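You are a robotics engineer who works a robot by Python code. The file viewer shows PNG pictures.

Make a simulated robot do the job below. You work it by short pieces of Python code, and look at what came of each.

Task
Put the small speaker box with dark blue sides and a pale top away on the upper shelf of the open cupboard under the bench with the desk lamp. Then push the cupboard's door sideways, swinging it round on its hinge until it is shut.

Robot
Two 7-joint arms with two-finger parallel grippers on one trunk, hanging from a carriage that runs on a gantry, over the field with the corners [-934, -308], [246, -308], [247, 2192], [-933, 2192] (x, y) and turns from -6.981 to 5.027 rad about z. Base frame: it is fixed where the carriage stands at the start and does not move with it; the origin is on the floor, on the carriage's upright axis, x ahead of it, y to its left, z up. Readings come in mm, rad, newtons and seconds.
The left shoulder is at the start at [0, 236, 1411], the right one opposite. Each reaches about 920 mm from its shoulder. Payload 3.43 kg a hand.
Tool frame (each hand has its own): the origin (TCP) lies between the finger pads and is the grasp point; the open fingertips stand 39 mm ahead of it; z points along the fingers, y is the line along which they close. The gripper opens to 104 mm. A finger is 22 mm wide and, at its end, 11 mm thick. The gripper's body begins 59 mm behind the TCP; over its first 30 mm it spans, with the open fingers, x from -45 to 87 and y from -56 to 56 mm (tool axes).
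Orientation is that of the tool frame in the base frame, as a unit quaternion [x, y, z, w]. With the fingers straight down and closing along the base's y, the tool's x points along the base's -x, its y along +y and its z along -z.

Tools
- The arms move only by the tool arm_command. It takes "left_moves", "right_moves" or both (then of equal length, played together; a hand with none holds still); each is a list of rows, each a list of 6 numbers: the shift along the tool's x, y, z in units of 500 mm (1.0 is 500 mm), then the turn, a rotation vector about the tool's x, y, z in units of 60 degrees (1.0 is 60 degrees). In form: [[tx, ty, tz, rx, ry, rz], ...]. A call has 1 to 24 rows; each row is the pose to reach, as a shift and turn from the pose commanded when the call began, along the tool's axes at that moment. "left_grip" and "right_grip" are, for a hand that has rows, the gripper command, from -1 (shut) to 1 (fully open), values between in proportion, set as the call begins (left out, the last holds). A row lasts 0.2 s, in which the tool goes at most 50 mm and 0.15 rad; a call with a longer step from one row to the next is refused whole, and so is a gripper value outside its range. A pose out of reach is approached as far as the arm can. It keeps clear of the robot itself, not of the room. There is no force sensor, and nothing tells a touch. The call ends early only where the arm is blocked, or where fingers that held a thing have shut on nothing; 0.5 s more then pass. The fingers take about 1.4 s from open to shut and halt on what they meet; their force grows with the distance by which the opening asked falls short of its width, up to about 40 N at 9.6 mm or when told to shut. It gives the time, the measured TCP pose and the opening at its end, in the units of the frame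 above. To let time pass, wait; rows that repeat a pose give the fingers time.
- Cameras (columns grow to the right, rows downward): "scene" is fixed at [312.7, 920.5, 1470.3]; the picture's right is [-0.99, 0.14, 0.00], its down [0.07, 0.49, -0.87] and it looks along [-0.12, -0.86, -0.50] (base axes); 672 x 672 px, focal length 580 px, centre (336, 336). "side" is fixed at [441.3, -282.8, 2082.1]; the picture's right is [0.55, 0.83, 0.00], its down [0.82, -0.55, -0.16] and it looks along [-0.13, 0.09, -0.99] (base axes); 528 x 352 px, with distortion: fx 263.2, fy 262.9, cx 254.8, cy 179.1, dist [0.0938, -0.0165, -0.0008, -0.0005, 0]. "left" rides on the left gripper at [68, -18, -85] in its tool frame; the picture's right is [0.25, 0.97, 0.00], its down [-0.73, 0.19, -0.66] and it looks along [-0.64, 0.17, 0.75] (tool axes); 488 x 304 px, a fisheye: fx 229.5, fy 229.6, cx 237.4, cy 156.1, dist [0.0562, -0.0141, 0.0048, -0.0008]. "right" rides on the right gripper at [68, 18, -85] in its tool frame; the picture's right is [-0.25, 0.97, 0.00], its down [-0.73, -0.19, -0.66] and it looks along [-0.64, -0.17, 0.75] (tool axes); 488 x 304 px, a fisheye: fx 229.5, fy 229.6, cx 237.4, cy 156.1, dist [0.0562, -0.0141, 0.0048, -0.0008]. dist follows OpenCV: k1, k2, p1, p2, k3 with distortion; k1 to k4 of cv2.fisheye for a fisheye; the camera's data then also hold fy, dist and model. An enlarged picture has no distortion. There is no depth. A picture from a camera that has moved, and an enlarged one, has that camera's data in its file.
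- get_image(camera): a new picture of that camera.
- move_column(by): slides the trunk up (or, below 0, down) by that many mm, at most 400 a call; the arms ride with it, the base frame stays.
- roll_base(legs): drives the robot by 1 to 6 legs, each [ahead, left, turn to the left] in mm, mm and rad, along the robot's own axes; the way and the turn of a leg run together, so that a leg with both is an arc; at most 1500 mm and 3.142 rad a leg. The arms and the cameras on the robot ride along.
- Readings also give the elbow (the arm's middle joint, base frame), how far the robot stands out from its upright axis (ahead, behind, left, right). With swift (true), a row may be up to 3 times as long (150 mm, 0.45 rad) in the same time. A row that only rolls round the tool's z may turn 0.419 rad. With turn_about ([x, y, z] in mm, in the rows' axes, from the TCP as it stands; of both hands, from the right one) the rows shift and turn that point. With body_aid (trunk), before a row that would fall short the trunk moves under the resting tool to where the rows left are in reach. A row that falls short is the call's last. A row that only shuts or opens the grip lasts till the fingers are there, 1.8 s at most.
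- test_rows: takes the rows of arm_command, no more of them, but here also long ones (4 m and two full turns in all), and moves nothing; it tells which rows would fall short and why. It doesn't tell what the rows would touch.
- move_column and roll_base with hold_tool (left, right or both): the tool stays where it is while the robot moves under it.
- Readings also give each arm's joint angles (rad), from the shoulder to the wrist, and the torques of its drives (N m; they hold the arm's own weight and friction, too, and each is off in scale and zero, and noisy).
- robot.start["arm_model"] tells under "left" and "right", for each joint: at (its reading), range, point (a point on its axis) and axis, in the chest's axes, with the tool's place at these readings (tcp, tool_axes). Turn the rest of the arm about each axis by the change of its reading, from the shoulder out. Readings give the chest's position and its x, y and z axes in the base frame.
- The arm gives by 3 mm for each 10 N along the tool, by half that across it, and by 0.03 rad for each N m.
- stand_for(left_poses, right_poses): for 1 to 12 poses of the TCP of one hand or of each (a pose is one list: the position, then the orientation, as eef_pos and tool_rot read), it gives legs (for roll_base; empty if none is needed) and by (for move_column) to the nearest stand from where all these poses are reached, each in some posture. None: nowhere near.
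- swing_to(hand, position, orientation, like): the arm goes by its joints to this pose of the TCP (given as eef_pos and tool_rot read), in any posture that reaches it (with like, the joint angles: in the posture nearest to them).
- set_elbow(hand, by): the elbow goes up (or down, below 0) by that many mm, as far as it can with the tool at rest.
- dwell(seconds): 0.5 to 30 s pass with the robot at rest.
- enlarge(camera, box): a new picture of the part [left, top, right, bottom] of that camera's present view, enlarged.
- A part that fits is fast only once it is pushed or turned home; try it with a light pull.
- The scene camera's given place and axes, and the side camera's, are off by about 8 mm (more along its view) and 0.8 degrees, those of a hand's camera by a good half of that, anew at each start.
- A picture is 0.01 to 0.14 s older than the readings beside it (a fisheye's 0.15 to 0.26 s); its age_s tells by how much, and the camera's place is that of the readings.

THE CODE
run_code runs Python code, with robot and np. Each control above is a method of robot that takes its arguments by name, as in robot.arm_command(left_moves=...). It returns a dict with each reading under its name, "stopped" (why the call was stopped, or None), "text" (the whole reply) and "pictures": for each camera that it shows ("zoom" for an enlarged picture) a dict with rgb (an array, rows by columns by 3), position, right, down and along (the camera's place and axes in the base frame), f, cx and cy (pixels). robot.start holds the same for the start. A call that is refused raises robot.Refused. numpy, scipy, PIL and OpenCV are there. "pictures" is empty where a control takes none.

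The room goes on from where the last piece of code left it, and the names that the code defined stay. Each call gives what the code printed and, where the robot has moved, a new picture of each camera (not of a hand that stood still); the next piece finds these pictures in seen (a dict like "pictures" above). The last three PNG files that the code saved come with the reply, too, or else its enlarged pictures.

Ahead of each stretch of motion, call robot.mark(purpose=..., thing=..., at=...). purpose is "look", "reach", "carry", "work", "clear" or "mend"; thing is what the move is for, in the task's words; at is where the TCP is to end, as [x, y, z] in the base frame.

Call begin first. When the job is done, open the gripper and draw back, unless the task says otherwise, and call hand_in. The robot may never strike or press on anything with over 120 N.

Request:
begin()

```text
The code runs in /workdir/runs/start0.
time_s: 0.0
left_eef_pos: [476.9, -11.0, 1170.1]
left_tool_rot: [0.001, 1.0, 0.0, 0.0]
left_finger_gap: 104.0
left_joint angles: [-0.478, 0.126, 1.159, 0.775, 1.847, 2.861, 2.325]
left_joint torques: [0.22, 17.54, 17.0, 8.38, 0.05, 0.03, 0.01]
left_elbow: [163.7, 150.3, 1241.7]
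right_eef_pos: [330.6, -497.0, 1162.8]
right_tool_rot: [-0.001, 1.0, -0.001, 0.002]
right_finger_gap: 104.1
right_joint angles: [0.668, -0.583, 1.66, 0.986, 1.847, 2.861, 1.18]
right_joint torques: [-0.84, 10.41, 17.19, 7.99, 0.15, 0.07, 0.21]
right_elbow: [57.7, -282.6, 1232.9]
trunk travel left (down, up): [-424.0, 216.0]
robot x, y, heading: [-1.5, -2.3, 0.002]
stands out: [540.0, 159.0, 331.0, 563.0]
chest position: [-0.8, -0.4, 1411.1]
chest axes: [[1.0, 0.0, 0.0], [0.0, 1.0, 0.0], [0.0, 0.0, 1.0]]
at 0 s; pictures: scene, right, left, side
```

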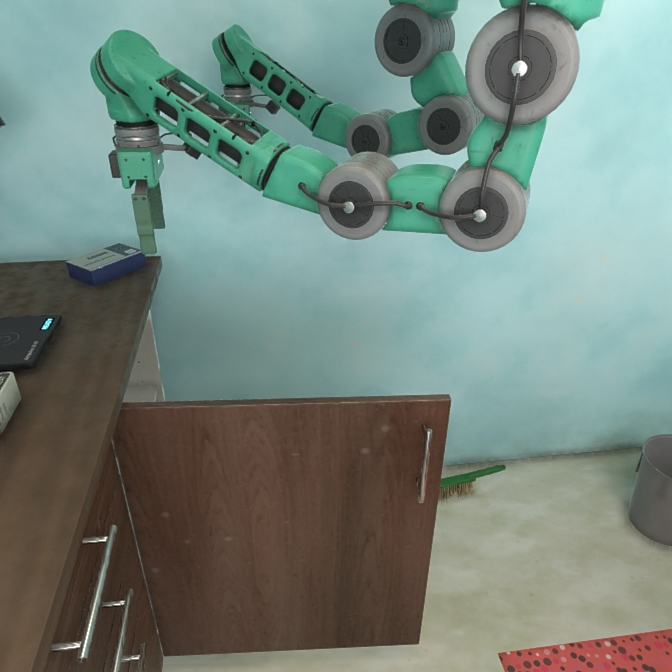

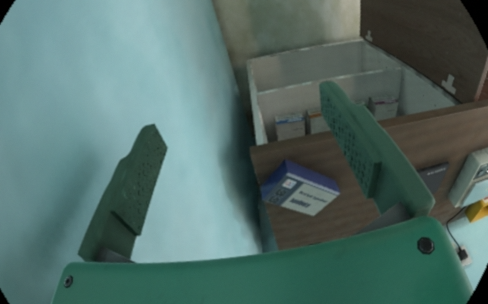

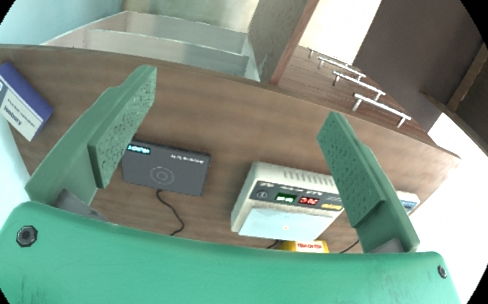

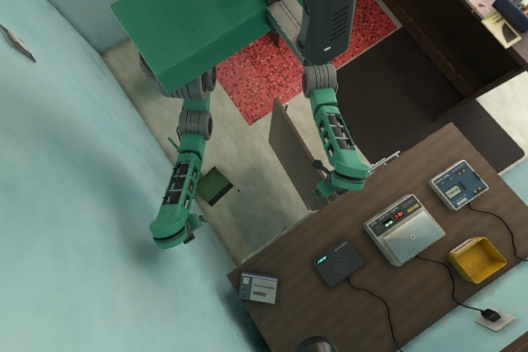

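```python
import json
from PIL import Image
S=robot.start
print(S.keys())
print(json.dumps(S['arm_model'],default=lambda o:np.array(o).tolist()))
for k,p in S['pictures'].items():
    print(k,{a:(np.round(b,4).tolist() if a!='model' else b) for a,b in p.items() if a!='rgb'})
z=robot.enlarge(camera='side',box=[215,245,315,325])
z1=robot.enlarge(camera='scene',box=[50,210,190,320])
z2=robot.enlarge(camera='right',box=[220,10,480,230])
for q in (z,z1,z2):
    p=q['pictures']['zoom'];print(p['rgb'].shape,{a:b for a,b in p.items() if a!='rgb'})
```

```text
dict_keys(['stopped', 'text', 'time_s', 'left_eef_pos', 'left_tool_rot', 'left_finger_gap', 'left_joint angles', 'left_joint torques', 'left_elbow', 'right_eef_pos', 'right_tool_rot', 'right_finger_gap', 'right_joint angles', 'right_joint torques', 'right_elbow', 'trunk travel left (down, up)', 'robot x, y, heading', 'stands out', 'chest position', 'chest axes', 'pictures', 'arm_model'])
{"left": {"at": [-0.4777, 0.12584, 1.15942, 0.77475, 1.84726, 2.8599, 2.32425], "range": [[-1.8675, 1.8675], [-1.15192, 2.16421], [-0.45379, 1.65806], [0.03491, 2.56563], [-2.86234, 2.86234], [-2.86234, 2.86234], [-3.00197, 3.00197]], "point": [[0.0, 235.9, 102.8], [0.0, 235.9, 0.0], [18.0, 226.6, -160.4], [165.2, 150.4, -170.0], [275.3, 93.4, -146.5], [476.1, -10.6, -26.1], [476.0, -10.6, -96.1]], "axis": [[0.0, 0.0, 1.0], [-0.4598, -0.888, 0.0], [-0.4598, -0.888, 0.0], [-0.4598, -0.888, 0.0], [-0.7839, 0.4059, -0.4699], [-0.631, 0.5928, 0.5004], [0.0003, 0.0, 1.0]], "slides": [false, false, false, false, false, false, false], "tcp": [476.0, -10.6, -240.6], "tool_axes": [[-1.0, 0.0006, 0.0003], [0.0006, 1.0, 0.0], [-0.0003, 0.0, -1.0]]}, "right": {"at": [0.66776, -0.58224, 1.65998, 0.98611, 1.84691, 2.86007, 1.17914], "range": [[-1.8675,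 1.8675], [-1.15192, 2.16421], [-0.45379, 1.65806], [0.03491, 2.56563], [-2.86234, 2.86234], [-2.86234, 2.86234], [-3.00197, 3.00197]], "point": [[0.0, -235.9, 102.8], [0.0, -235.9, 0.0], [-69.8, -180.8, -135.0], [56.0, -280.1, -178.5], [153.3, -356.8, -154.5], [330.4, -496.5, -33.3], [330.6, -496.6, -103.3]], "axis": [[0.0, 0.0, -1.0], [-0.6193, -0.7852, 0.0], [-0.6193, -0.7852, 0.0], [-0.6193, -0.7852, 0.0], [0.6916, -0.5455, 0.4735], [0.8018, -0.3317, -0.497], [0.003, -0.0023, -1.0]], "slides": [false, false, false, false, false, false, false], "tcp": [331.0, -497.0, -247.7], "tool_axes": [[-1.0, 0.0001, -0.003], [0.0001, 1.0, -0.0023], [0.003, -0.0023, -1.0]]}}
scene {'position': [312.7, 920.5, 1470.3], 'right': [-0.9907, 0.1359, 0.0], 'down': [0.0676, 0.4925, -0.8677], 'along': [-0.1179, -0.8596, -0.4971], 'f': 579.6, 'cx': 336.0, 'cy': 336.0, 'age_s': 0.082}
right {'position': [262.4, -480.4, 1247.0], 'right': [0.2529, 0.9675, -0.0033], 'down': [0.7283, -0.1881, 0.6591], 'along': [0.637, -0.1689, -0.7522], 'f': 229.5, 'cx': 237.4, 'cy': 156.1, 'fy': 229.6, 'dist': [0.0562, -0.0141, 0.0048, -0.0008], 'model': 'fisheye', 'age_s': 0.216}
left {'position': [407.8, -28.4, 1256.2], 'right': [-0.253, 0.9675, 0.0008], 'down': [0.7291, 0.1901, 0.6575], 'along': [0.636, 0.1669, -0.7535], 'f': 229.5, 'cx': 237.4, 'cy': 156.1, 'fy': 229.6, 'dist': [0.0562, -0.0141, 0.0048, -0.0008], 'model': 'fisheye', 'age_s': 0.213}
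side {'position': [441.3, -282.8, 2082.1], 'right': [0.5521, 0.8338, 0.0], 'down': [0.8233, -0.5452, -0.1576], 'along': [-0.1314, 0.087, -0.9875], 'f': 263.2, 'cx': 254.8, 'cy': 179.1, 'fy': 262.9, 'dist': [0.0938, -0.0165, -0.0008, -0.0005, 0.0], 'model': 'radial', 'age_s': 0.078}
(354, 528, 3) {'position': array([ 441.3, -282.8, 2082.1]), 'right': array([0.5521, 0.8338, 0.    ]), 'down': array([ 0.8233, -0.5452, -0.1576]), 'along': array([-0.1314,  0.087 , -0.9875]), 'f': 1207.4, 'cx': 217.7, 'cy': -299.8, 'age_s': 0.078}
(672, 672, 3) {'position': array([ 312.7,  920.5, 1470.3]), 'right': array([-0.9907,  0.1359,  0.    ]), 'down': array([ 0.0676,  0.4925, -0.8677]), 'along': array([-0.1179, -0.8596, -0.4971]), 'f': 2782.3, 'cx': 1372.8, 'cy': 676.8, 'age_s': 0.082}
(488, 488, 3) {'position': array([ 262.4, -480.4, 1247. ]), 'right': array([ 0.2529,  0.9675, -0.0033]), 'down': array([ 0.7283, -0.1881,  0.6591]), 'along': array([ 0.637 , -0.1689, -0.7522]), 'f': 183.8, 'cx': 93.6, 'cy': 394.0, 'age_s': 0.216}
at 0 s; pictures: 002_zoom.png, 003_zoom.png, 004_zoom.png
```

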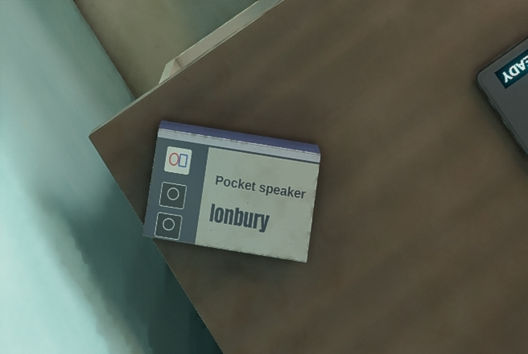

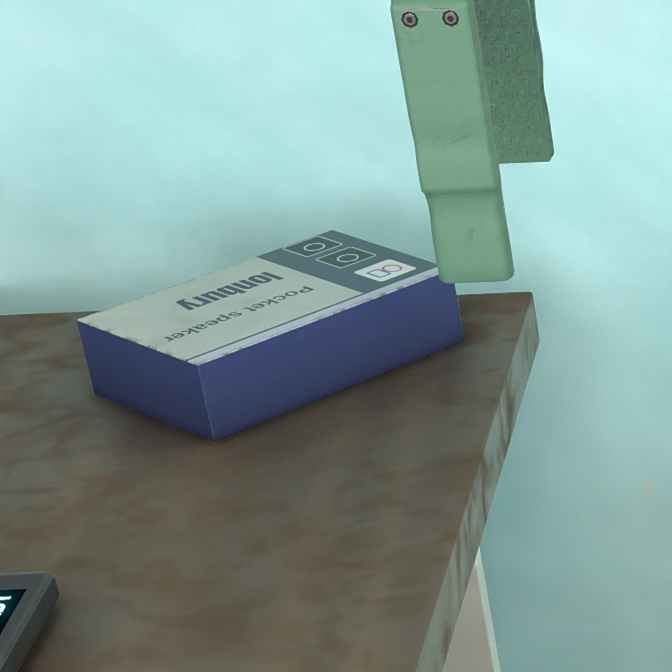

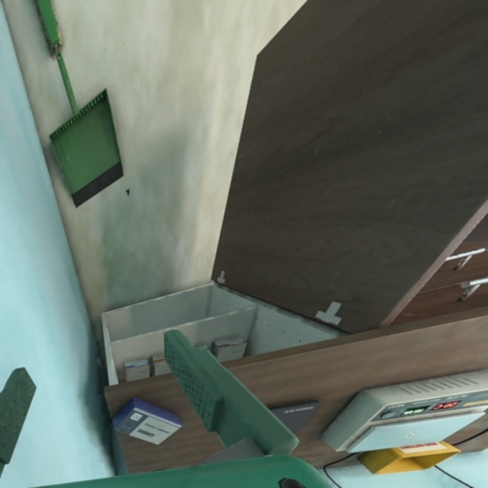

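```python
import cv2
from scipy.spatial.transform import Rotation as Rot
Z={}
Z['side_box']=z['pictures']['zoom'];Z['scene_box']=z1['pictures']['zoom'];Z['r_all']=z2['pictures']['zoom']
def zoom(name,cam,box,scale=1):
    p=robot.enlarge(camera=cam,box=box)['pictures']['zoom']
    if scale!=1:
        p=dict(p); p['rgb']=cv2.resize(p['rgb'],None,fx=scale,fy=scale,interpolation=cv2.INTER_CUBIC)
        for k in('f','cx','cy'): p[k]=p[k]*scale
    Z[name]=p
    Image.fromarray(p['rgb']).save(name+'.png')
    print(name,p['rgb'].shape,p['f'],p['cx'],p['cy'])
    return p
def ray(p,u,v):
    fy=p.get('fy',p['f'])
    K=np.array([[p['f'],0,p['cx']],[0,fy,p['cy']],[0,0,1.]])
    m=p.get('model')
    pt=np.array([[[u,v]]],float)
    if m=='fisheye': x,y=cv2.fisheye.undistortPoints(pt,K,np.array(p['dist'],float))[0,0]
    elif m: x,y=cv2.undistortPoints(pt,K,np.array(p['dist'],float))[0,0]
    else: x,y=(u-p['cx'])/p['f'],(v-p['cy'])/fy
    d=np.array(p['along'])+x*np.array(p['right'])+y*np.array(p['down'])
    return np.array(p['position'],float),d/np.linalg.norm(d)
def hit(p,u,v,val,ax=2):
    o,d=ray(p,u,v); return o+d*(val-o[ax])/d[ax]
def tri(*obs):
    A=np.zeros((3,3));b=np.zeros(3);R=[]
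    for p,u,v in obs:
        o,d=ray(p,u,v);M=np.eye(3)-np.outer(d,d);A+=M;b+=M@o;R.append((M,o))
    X=np.linalg.solve(A,b)
    return X.round(1),[round(float(np.linalg.norm(M@(X-o))),1) for M,o in R]
def proj(p,X):
    X=np.atleast_2d(np.array(X,float))-p['position']
    c=np.c_[X@p['right'],X@p['down'],X@p['along']]
    fy=p.get('fy',p['f']);K=np.array([[p['f'],0,p['cx']],[0,fy,p['cy']],[0,0,1.]]);m=p.get('model')
    if m=='fisheye': return cv2.fisheye.projectPoints(c[None],np.zeros(3),np.zeros(3),K,np.array(p['dist'],float))[0][0]
    if m: return cv2.projectPoints(c,np.zeros(3),np.zeros(3),K,np.array(p['dist'],float))[0][:,0]
    return np.c_[p['f']*c[:,0]/c[:,2]+p['cx'],fy*c[:,1]/c[:,2]+p['cy']]
np.set_printoptions(suppress=True,precision=3)
zoom('r_cup','right',[235,20,415,170],2)
zoom('l_cup','left',[30,0,320,110],2)
zoom('r_box','right',[240,130,350,230],2)
```

```text
r_cup (976, 976, 3) 895.2 9.8 824.6
l_cup (976, 976, 3) 510.4 753.6 824.2
r_box (976, 976, 3) 1831.6 -21.2 272.8
at 0 s; pictures: r_cup.png, l_cup.png, r_box.png
```

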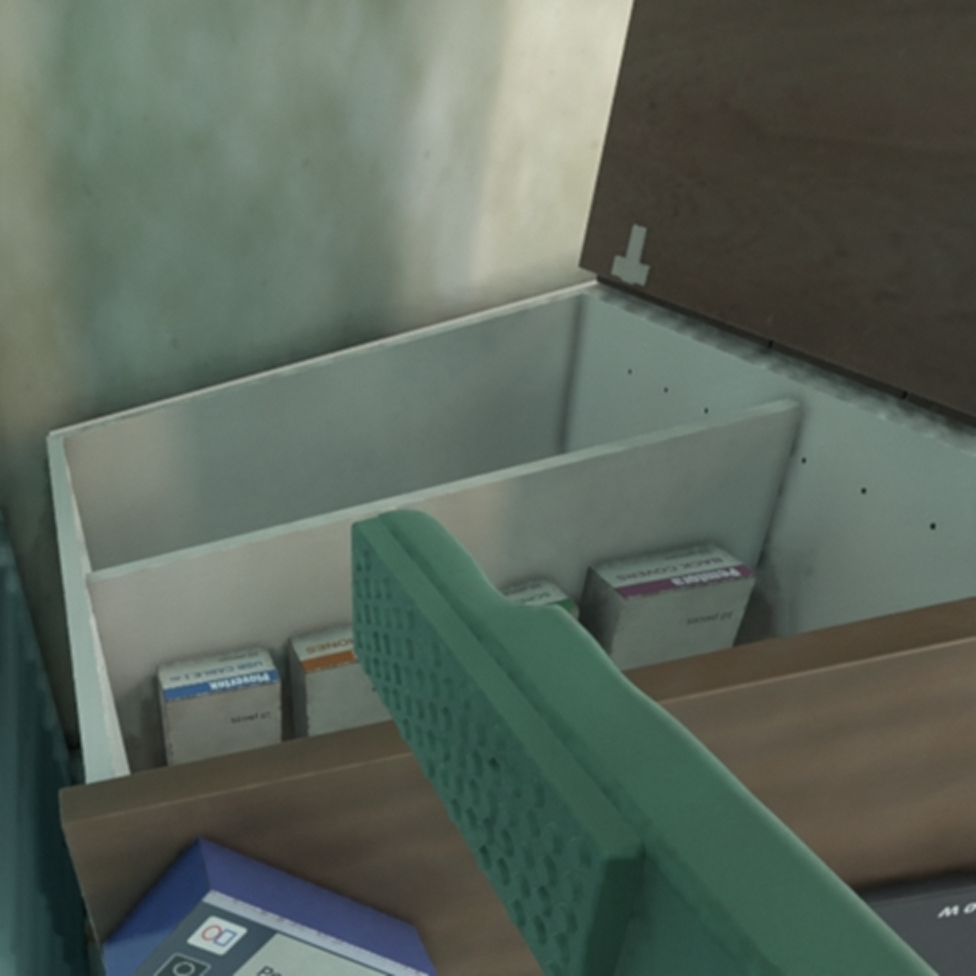

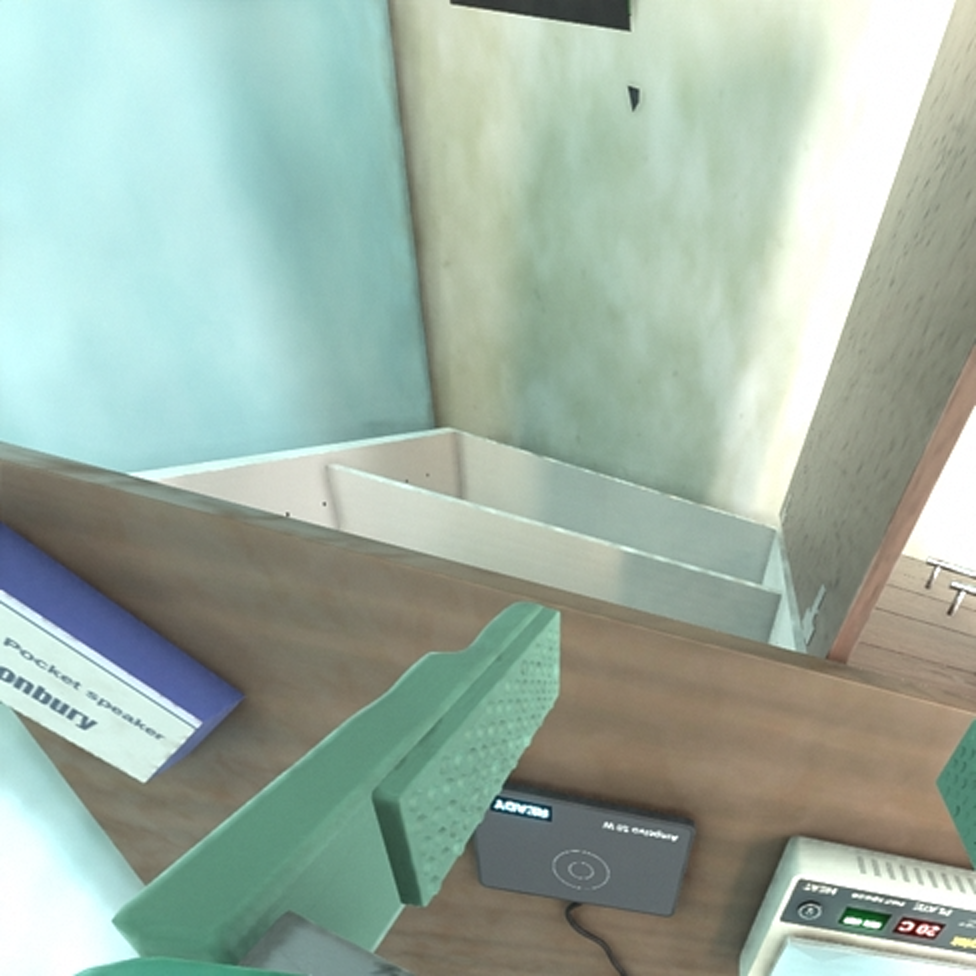

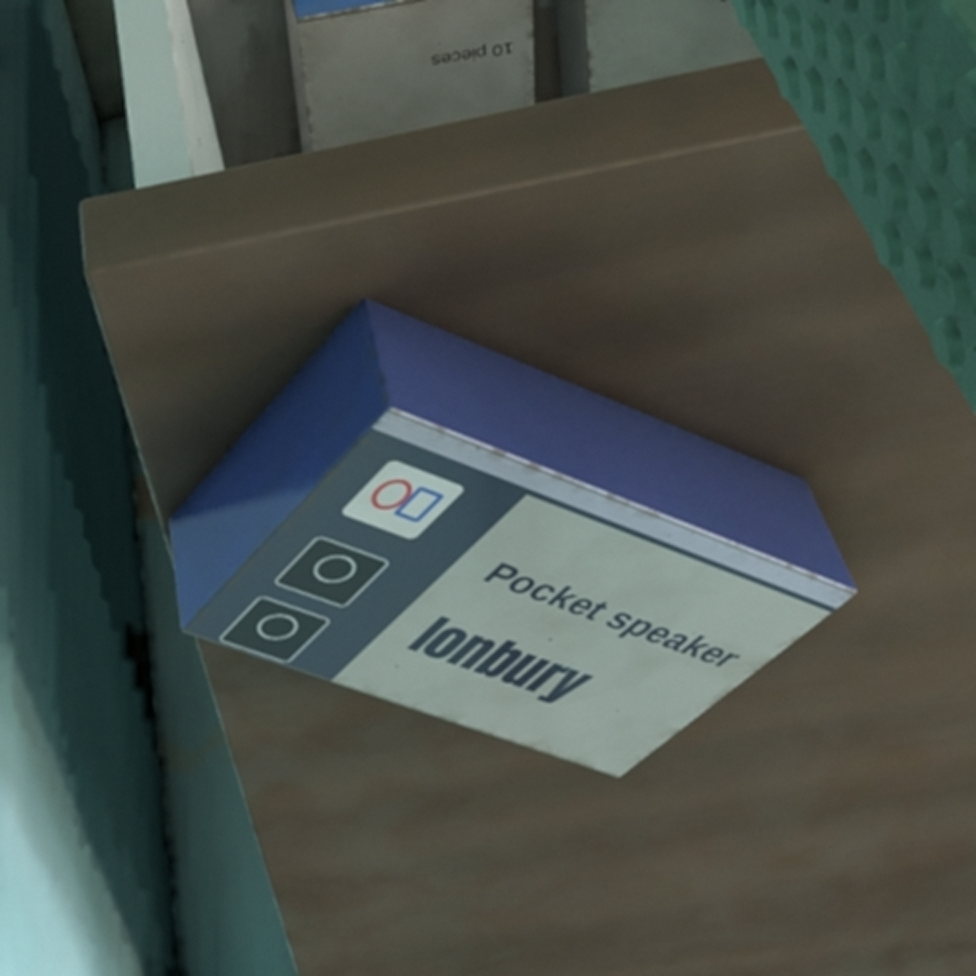

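```python
sb,cb,rb,rc,lc=Z['side_box'],Z['scene_box'],Z['r_box'],Z['r_cup'],Z['l_cup']
P=S['pictures']
print('A top',tri((sb,160,128),(rb,391,408)))
print('B top',tri((sb,321,154),(rb,857,590),(cb,198,365),(lc,203,719)))
print('C top',tri((sb,306,263),(rb,620,777),(cb,78,321),(lc,146,783)))
print('D top',tri((sb,143,236),(rb,183,630),(cb,332,230)))
print('B bot',tri((rb,806,481),(cb,215,440),(lc,245,698)))
print('A bot',tri((rb,367,297),(cb,464,341),(sb,161,120)))
print('bench corner',tri((rb,88,274),(cb,532,293),(sb,89,136)))
print('bench corner low',tri((rb,81,202),(cb,540,340)))
print('cup bottom right outer',tri((rc,48,432),(lc,441,428)))
print('shelf right',tri((rc,90,582),(lc,331,467)))
print('shelf left',tri((rc,800,407),(lc,780,594)))
print('bottom left',tri((rc,592,287),(lc,777,529)))
zoom('side_door','side',[220,70,400,250],2)
zoom('scene_door','scene',[90,300,480,672],1.5)
zoom('side_floor','side',[100,40,330,352],2)
```

```text
A top (array([ 591.1, -454.4,  933.6]), [10.9, 10.9])
B top (array([ 685.8, -346.8,  943.6]), [13.4, 8.4, 10.3, 11.3])
C top (array([ 755.5, -409.6,  944.9]), [13.0, 8.3, 9.5, 9.8])
D top (array([ 658.8, -516.9,  945.4]), [12.1, 11.8, 7.4])
B bot (array([ 689.6, -355.8,  902. ]), [2.5, 8.8, 6.9])
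A bot (array([ 589.6, -454.4,  905.1]), [11.2, 7.2, 11.7])
bench corner (array([ 563.6, -519.5,  905.2]), [12.3, 6.4, 12.7])
bench corner low (array([ 567.4, -533.1,  873.5]), [4.6, 4.6])
cup bottom right outer (array([ 604.6, -527.2,  157.3]), [1.4, 1.4])
shelf right (array([ 620. , -502.8,  511.8]), [7.0, 7.0])
shelf left (array([624.5,  65. , 498.2]), [4.5, 4.5])
bottom left (array([609.2,  70.2, 143.5]), [2.6, 2.6])
side_door (708, 1056, 3) 1048.6 314.8 427.4
scene_door (1008, 1008, 3) 1498.1999999999998 635.8499999999999 139.5
side_floor (708, 1056, 3) 615.8 606.0 317.0
at 0 s; pictures: side_door.png, scene_door.png, side_floor.png
```

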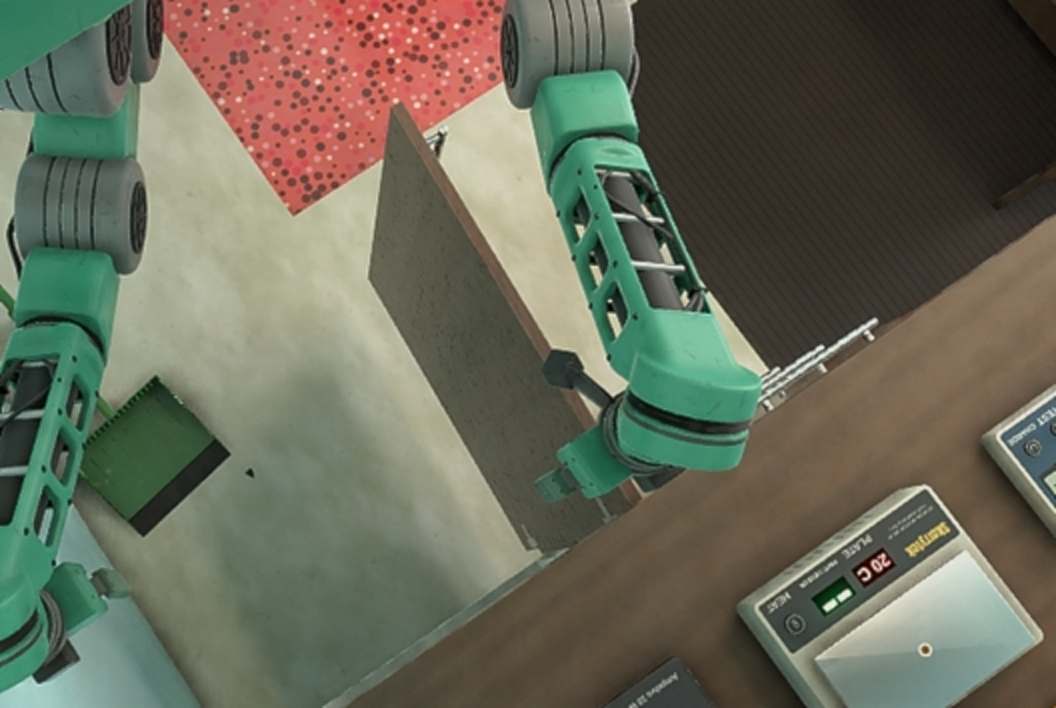

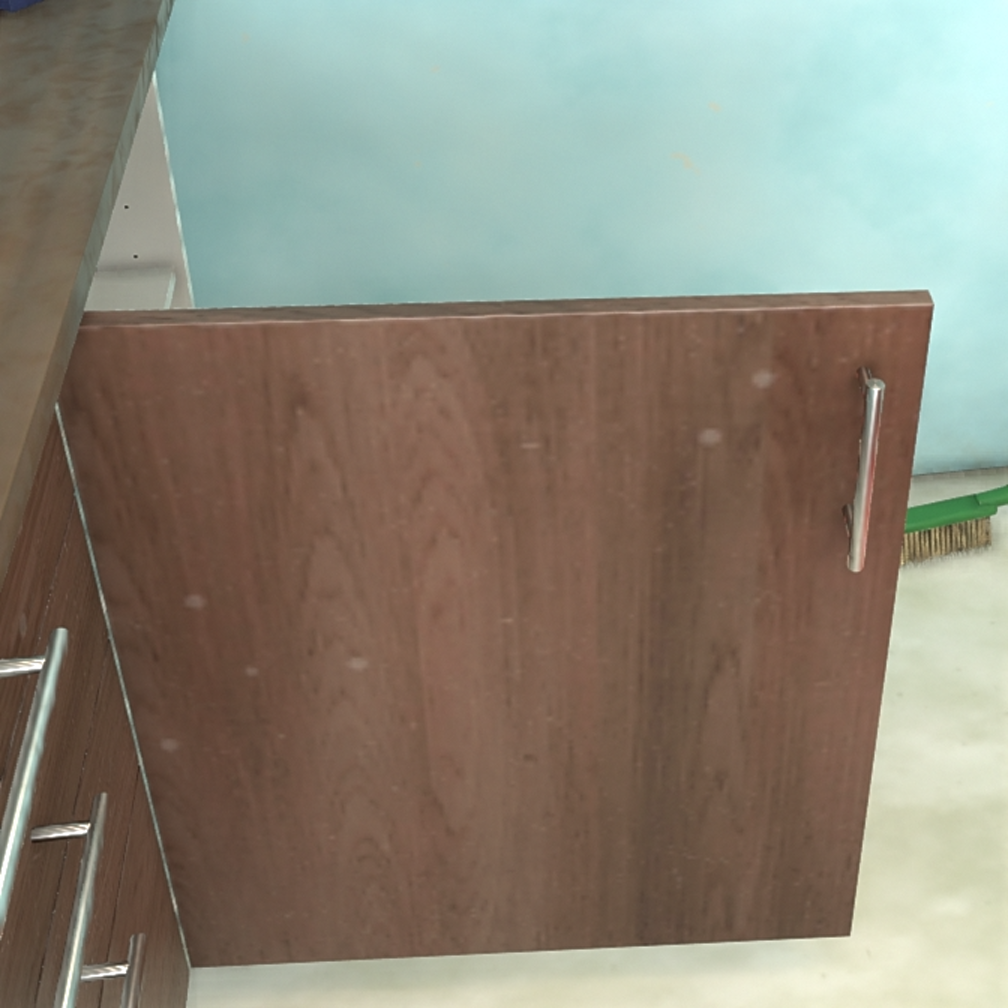

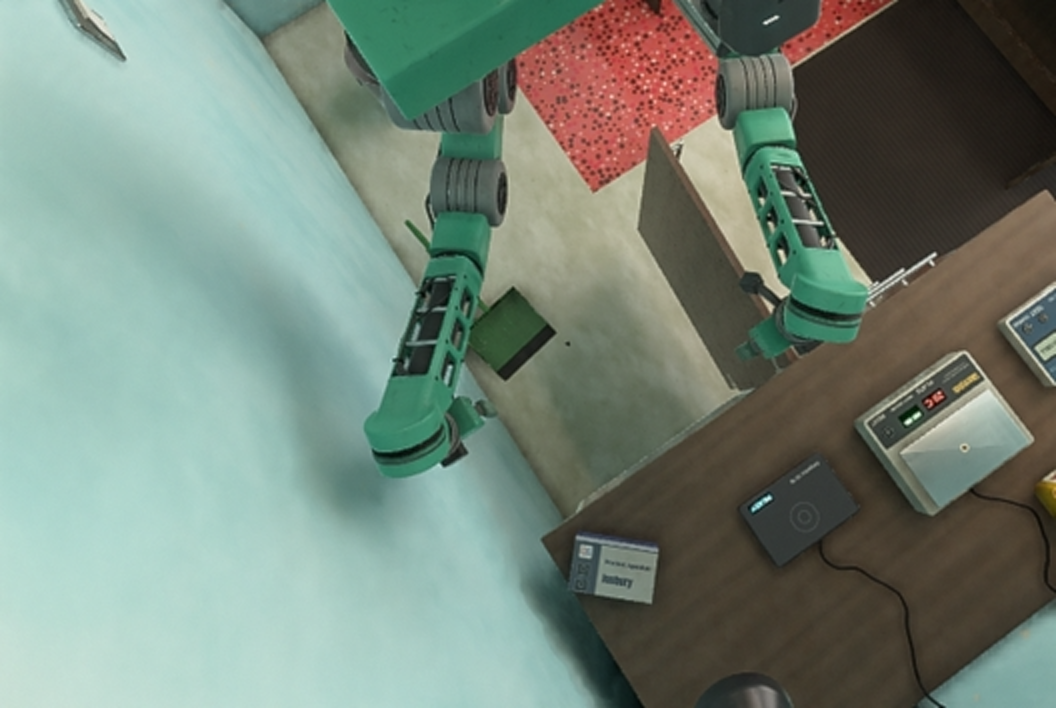

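```python
zoom('side_lamp','side',[220,230,420,352],2)
zoom('scene_ch','scene',[0,230,180,410],1.5)
zoom('r_up','right',[250,0,488,304],2)
```

```text
side_lamp (708, 1056, 3) 1429.8 187.8 -234.4
scene_ch (1008, 1008, 3) 3246.0 1881.6000000000001 593.55
r_up (976, 976, 3) 227.6 487.6 487.6
at 0 s; pictures: side_lamp.png, scene_ch.png, r_up.png
```

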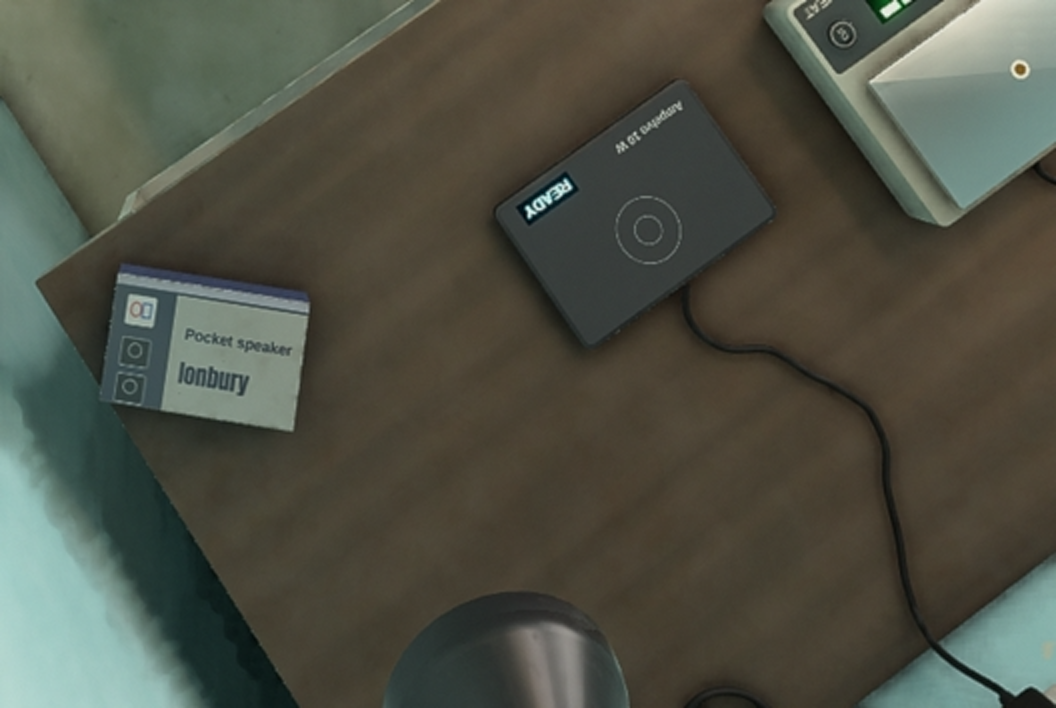

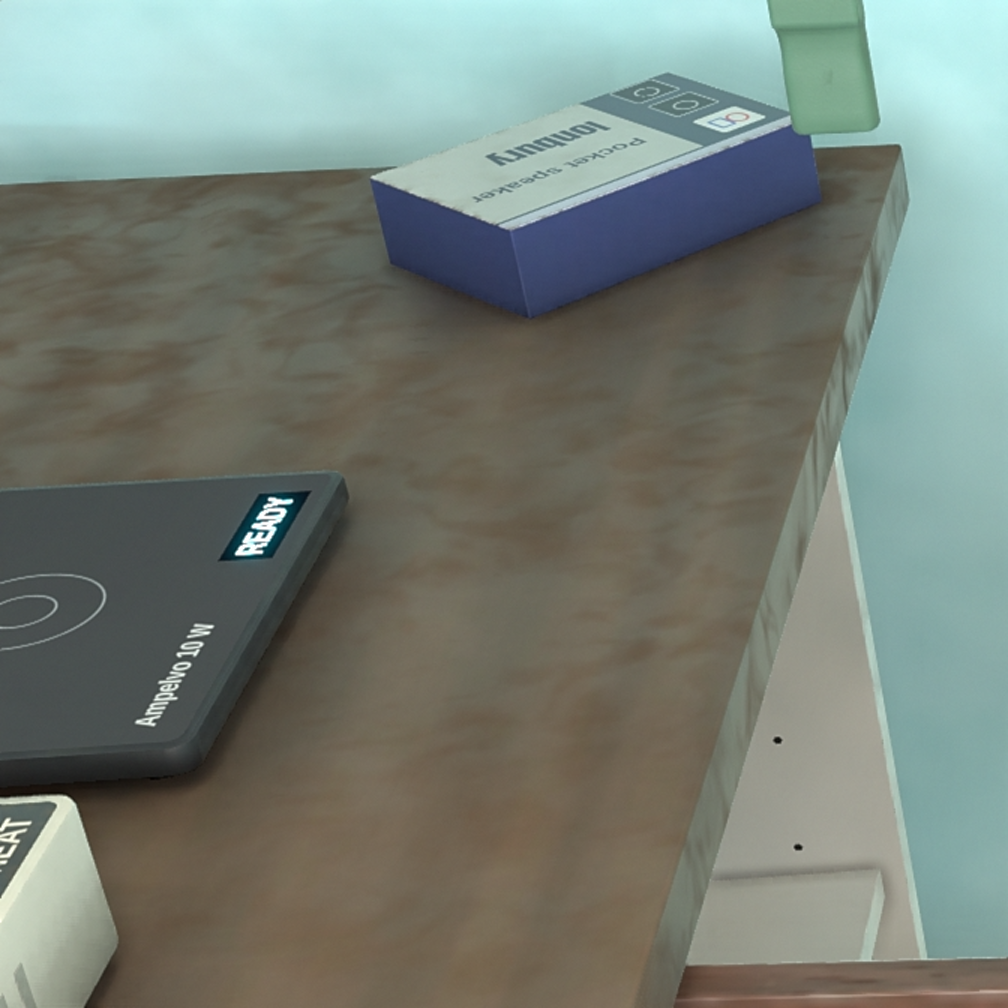

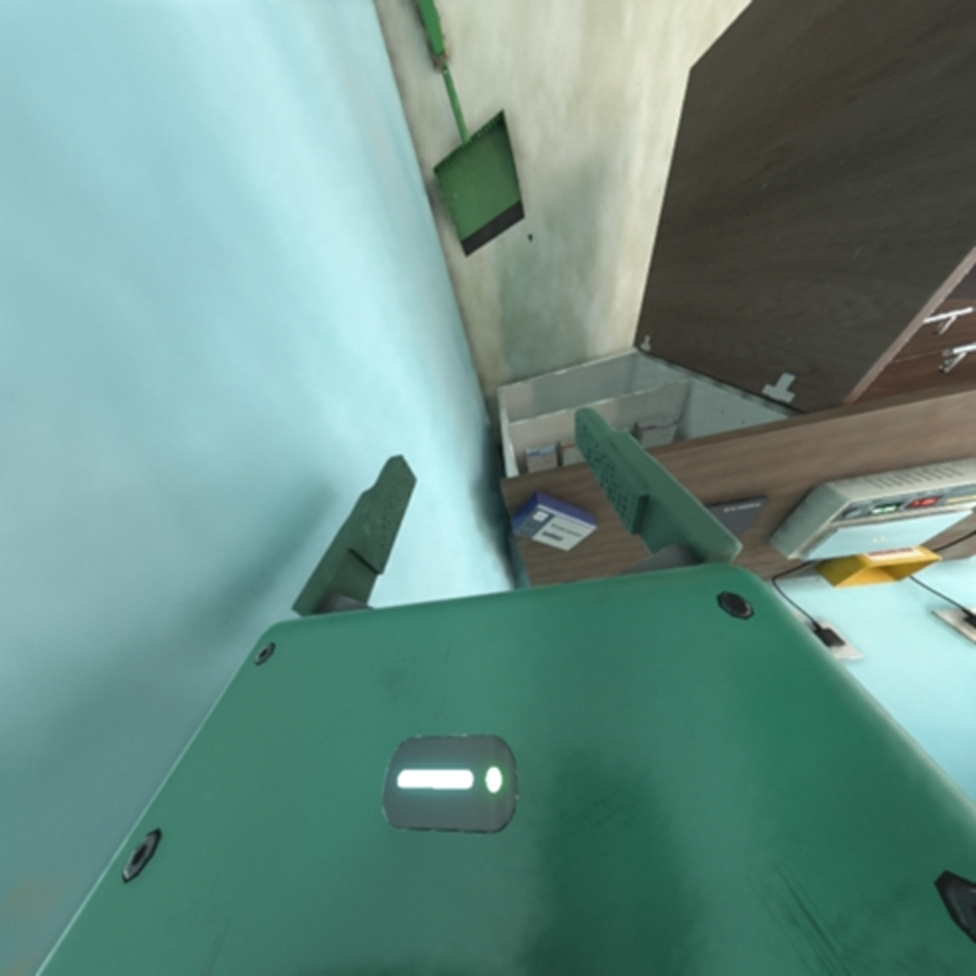

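```python
from scipy.optimize import least_squares
camof=lambda n:{'side':'side','scene':'scene','r':'right','l':'left'}[n.split('_')[0]]
Z['scene_0']=P['scene'];Z['side_0']=P['side'];Z['r_0']=P['right'];Z['l_0']=P['left']
OBS={
'A':[('side_box',160,128),('r_box',391,408)],
'B':[('side_box',321,154),('r_box',857,590),('scene_box',198,365),('l_cup',203,719)],
'C':[('side_box',306,263),('r_box',620,777),('scene_box',78,321),('l_cup',146,783)],
'D':[('side_box',143,236),('r_box',183,630),('scene_box',332,230)],
'Bb':[('r_box',806,481),('scene_box',215,440),('l_cup',245,698)],
'Ab':[('r_box',367,297),('scene_box',464,341),('side_box',161,120)],
'o1':[('r_box',336,569),('scene_box',346,258),('side_box',173,194)],
'o2':[('r_box',278,627),('scene_box',314,246),('side_box',169,224)],
'bench':[('r_box',88,274),('scene_box',532,293),('side_box',89,136)],
'benchlow':[('r_box',81,202),('scene_box',540,340)],
'cupBR':[('r_cup',48,432),('l_cup',441,428)],
'shelfR':[('r_cup',90,584),('l_cup',328,468),('scene_ch',879,870)],
'shelfL':[('r_cup',803,408),('l_cup',781,595)],
'chip':[('side_door',250,472),('r_all',128,191),('l_cup',633,97)],
'pan1':[('side_door',229,454),('r_all',123,176),('l_cup',630,30)],
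'pan2':[('side_door',143,536),('r_all',76,207),('l_cup',451,3)],
'doorTo':[('scene_door',932,304),('side_door',400,102)],
'doorTi':[('scene_door',930,291),('side_door',390,109)],
'doorBi':[('side_door',369,279),('r_all',257,55)],
'doorHi':[('side_door',527,549),('r_cup',579,265)],
'rug':[('side_door',293,215),('scene_0',498,653)],
'chc':[('side_lamp',648,230),('l_cup',581,869),('scene_ch',21,611)],
'rd1':[('side_lamp',516,206),('scene_ch',309,491)],
'rd2':[('side_lamp',578,189),('scene_ch',219,561),('l_cup',551,822)],
'hole1':[('scene_ch',798,847),('l_cup',325,504)],
'hole2':[('scene_ch',778,740),('l_cup',288,514)],
'heat':[('side_lamp',842,35),('l_cup',809,911)],
}
names=list(OBS);cams=['scene','side','right','left']
def corr(p,c):
    q=dict(p);R=Rot.from_rotvec(c[3:]).as_matrix()
    M=np.c_[p['right'],p['down'],p['along']]
    q['position']=np.array(p['position'])+M@c[:3]
    M2=M@R
    q['right'],q['down'],q['along']=M2.T
    return q
X0=np.array([tri(*[(Z[n],u,v) for n,u,v in OBS[k]])[0] for k in names])
def res(x):
    C=dict(zip(cams,x[:24].reshape(4,6)));X=dict(zip(names,x[24:].reshape(-1,3)));r=[]
    ZZ={n:corr(Z[n],C[camof(n)]) for n in Z}
    for k in names:
        for n,u,v in OBS[k]:
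            s=max(1.0,Z[n]['f']/800) if camof(n) in('right','left') else 1.5
            if n=='l_cup': s=1.5
            r+=list((proj(ZZ[n],X[k])[0]-[u,v])/s)
    for c in cams:
        k=1 if c in('scene','side') else .55
        r+=list(C[c][:3]/(k*np.array([5,5,8])))+list(C[c][3:]/(k*np.radians(.5)))
    for k in('pan1','pan2','rug','chip'): r.append((X[k][2]-3)/3)
    for k in('B','C','D','o1','o2'): r.append((X[k][2]-X['A'][2])/.5)
    for k in('Ab','Bb'): r.append((X[k][2]-X['bench'][2])/.7); r+=list((X[k][:2]-X[k[0]][:2])/.7)
    r.append((X['shelfR'][2]-X['shelfL'][2])/1)
    r+=list((X['doorTi'][:2]-X['doorBi'][:2])/1.5)
    r+=list((X['bench'][:2]-X['benchlow'][:2])/1)
    r+=list((X['hole1'][:2]-X['hole2'][:2])/.5)
    # left fingertip, outer
    tip=np.array(S['left_eef_pos'])+[0,52+10,-39]
    r+=list((proj(ZZ['scene_box'],tip)[0]-[477,281])/6)
    return np.array(r)
sol=least_squares(res,np.r_[np.zeros(24),X0.ravel()],x_scale=np.r_[[1,1,1,.001,.001,.001]*4,np.ones(X0.size)],loss='soft_l1')
print(sol.cost,np.abs(sol.fun).max())
CC=dict(zip(cams,sol.x[:24].reshape(4,6)));X=dict(zip(names,sol.x[24:].reshape(-1,3)))
for c in cams: print(c,CC[c][:3],np.degrees(CC[c][3:]))
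for k in names: print(k,X[k].round(1))
for a,b in('AB','BC','CD','DA'): print(a,b,np.linalg.norm(X[a]-X[b]),np.degrees(np.arctan2(*(X[b]-X[a])[1::-1])))
ZZ={n:corr(Z[n],CC[camof(n)]) for n in Z}
sh=X['shelfR'][2]
print('shelf boxes',[hit(ZZ['r_cup'],u,v,sh).round() for u,v in[(160,665),(268,650),(291,639),(545,582),(590,566),(716,545)]])
print('wall',[hit(ZZ['side_floor'],u,v,0).round() for u,v in[(263,38),(400,260),(560,512)]],[hit(ZZ['l_cup'],u,v,0).round() for u,v in[(388,5),(433,420)]])
print('bench edge',[hit(ZZ['side_floor'],u,v,X['bench'][2]).round() for u,v in[(542,540),(750,392),(1046,191)]])
print('door top outer edge',[hit(ZZ['scene_door'],u,v,X['doorTo'][2]).round() for u,v in[(82,326),(500,315),(932,304)]])
print('lamp',tri((ZZ['side_lamp'],450,610),(ZZ['scene_0'],5,123)))
```

```text
22.87551093019548 4.684356769225512
scene [1.446 2.03  5.111] [-0.001  0.35  -0.287]
side [ -1.2    -0.537 -13.813] [-0.155 -0.627  0.257]
right [ 1.636 -1.335 -1.455] [0.241 0.318 0.348]
left [-1.919  2.571  9.374] [ 0.271 -0.03  -0.396]
A [ 585.  -460.5  941.1]
B [ 684.8 -350.1  940.8]
C [ 754.8 -413.2  941.1]
D [ 655.  -523.8  941. ]
Bb [ 684.9 -350.2  902. ]
Ab [ 585.  -460.2  901.6]
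o1 [ 640.4 -481.1  941.1]
o2 [ 659.6 -499.1  941.3]
bench [ 559.1 -526.5  901.6]
benchlow [ 559.  -526.8  873. ]
cupBR [ 595.  -515.6  182.8]
shelfR [ 619.3 -496.8  523.1]
shelfL [618.1  60.2 523. ]
chip [ 159.  -282.1    3.1]
pan1 [ 105.8 -294.7    2.3]
pan2 [ 146.9 -529.     3.2]
doorTo [ -7.9 126.4 864.8]
doorTi [-10.1 112.  864.9]
doorBi [ -9.7 112.2 151.1]
doorHi [582.7  64.  149.5]
rug [-242.7   87.6    3.3]
chc [792.2 -97.2 917.3]
rd1 [ 720.5 -173.1  918. ]
rd2 [ 737.2 -124.4  917.6]
hole1 [ 656.6 -500.6  537.7]
hole2 [ 656.6 -500.6  601.5]
heat [745.8 109.  958.7]
A B 148.82510221497094 47.86324545925699
B C 94.21543448121373 -42.032424063900336
C D 148.99250794786187 -132.05287674622753
D A 94.43307719789664 137.86577103745188
shelf boxes [array([ 716., -450.,  523.]), array([ 726., -352.,  523.]), array([ 720., -331.,  523.]), array([ 720., -114.,  523.]), array([714., -78., 523.]), array([721.,  22., 523.])]
wall [array([-1435.,  -603.,     0.]), array([-415., -611.,    0.]), array([ 611., -608.,    0.])] [array([ 170., -613.,    0.]), array([ 629., -616.,    0.])]
bench edge [array([ 562., -524.,  902.]), array([554., -43., 902.]), array([557., 685., 902.])]
door top outer edge [array([558.,  78., 865.]), array([284., 101., 865.]), array([ -7., 127., 865.])]
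lamp (array([ 789.8, -358.9, 1258.5]), [1.7, 1.7])
at 0 s; pictures: none, as the robot has not moved
```

```python
def pose(r,h): return np.array(r[h+'_eef_pos'],float),Rot.from_quat(r[h+'_tool_rot']).as_matrix()
def totool(p,r,h):
    t,R=pose(r,h);q=dict(p);q['position']=R.T@(np.array(p['position'])-t)
    for k in('right','down','along'):q[k]=R.T@np.array(p[k])
    return q
for nm,src in(('raw',Z),('cor',ZZ)):
    q=totool(src['r_cup'],S,'right');print(nm,q['position'])
    for uv in[(353,523),(385,515),(425,512),(500,601),(560,608),(628,678),(845,888),(610,857),(643,850)]: print(uv,hit(q,*uv,11,0).round(1))
    print('far tip',hit(q,354,648,-11,0).round(1))
print('box tops',[hit(ZZ['r_cup'],u,v,718,0).round() for u,v in[(163,701),(281,681),(300,673),(621,599),(755,574),(572,600)]])
zoom('r_b1','right',[265,95,345,150],2)
zoom('r_b2','right',[340,75,420,135],2)
zoom('scene_lamp','scene',[0,0,200,200],1.5)
```

```text
raw [ 67.829  16.567 -84.505]
(353, 523) [11.  47.8 29.9]
(385, 515) [11.  51.8 30. ]
(425, 512) [11.  56.2 28.2]
(500, 601) [11.  55.9  4. ]
(560, 608) [11.  60.3  0.3]
(628, 678) [ 11.   60.3 -13.3]
(845, 888) [ 11.   60.9 -40.7]
(610, 857) [ 11.   48.9 -34.4]
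(643, 850) [ 11.   51.3 -34.2]
far tip [-11.   48.9  34.3]
cor [ 69.31   18.65  -84.724]
(353, 523) [11.  51.8 32.9]
(385, 515) [11. 56. 33.]
(425, 512) [11.  60.4 31. ]
(500, 601) [11.  59.8  6.1]
(560, 608) [11.  64.3  2.2]
(628, 678) [ 11.   64.1 -11.9]
(845, 888) [ 11.   64.5 -40.1]
(610, 857) [ 11.   52.3 -33.4]
(643, 850) [ 11.   54.7 -33.3]
far tip [-11.   52.7  36.5]
box tops [array([ 718., -455.,  579.]), array([ 718., -354.,  588.]), array([ 718., -337.,  582.]), array([718., -78., 576.]), array([718.,  18., 582.]), array([ 718., -110.,  562.])]
r_b1 (976, 976, 3) 2499.6 -302.4 883.6
r_b2 (976, 976, 3) 1779.2 -845.4 978.4
scene_lamp (1008, 1008, 3) 2921.3999999999996 1693.5 1693.5
at 0 s; pictures: r_b1.png, r_b2.png, scene_lamp.png
```

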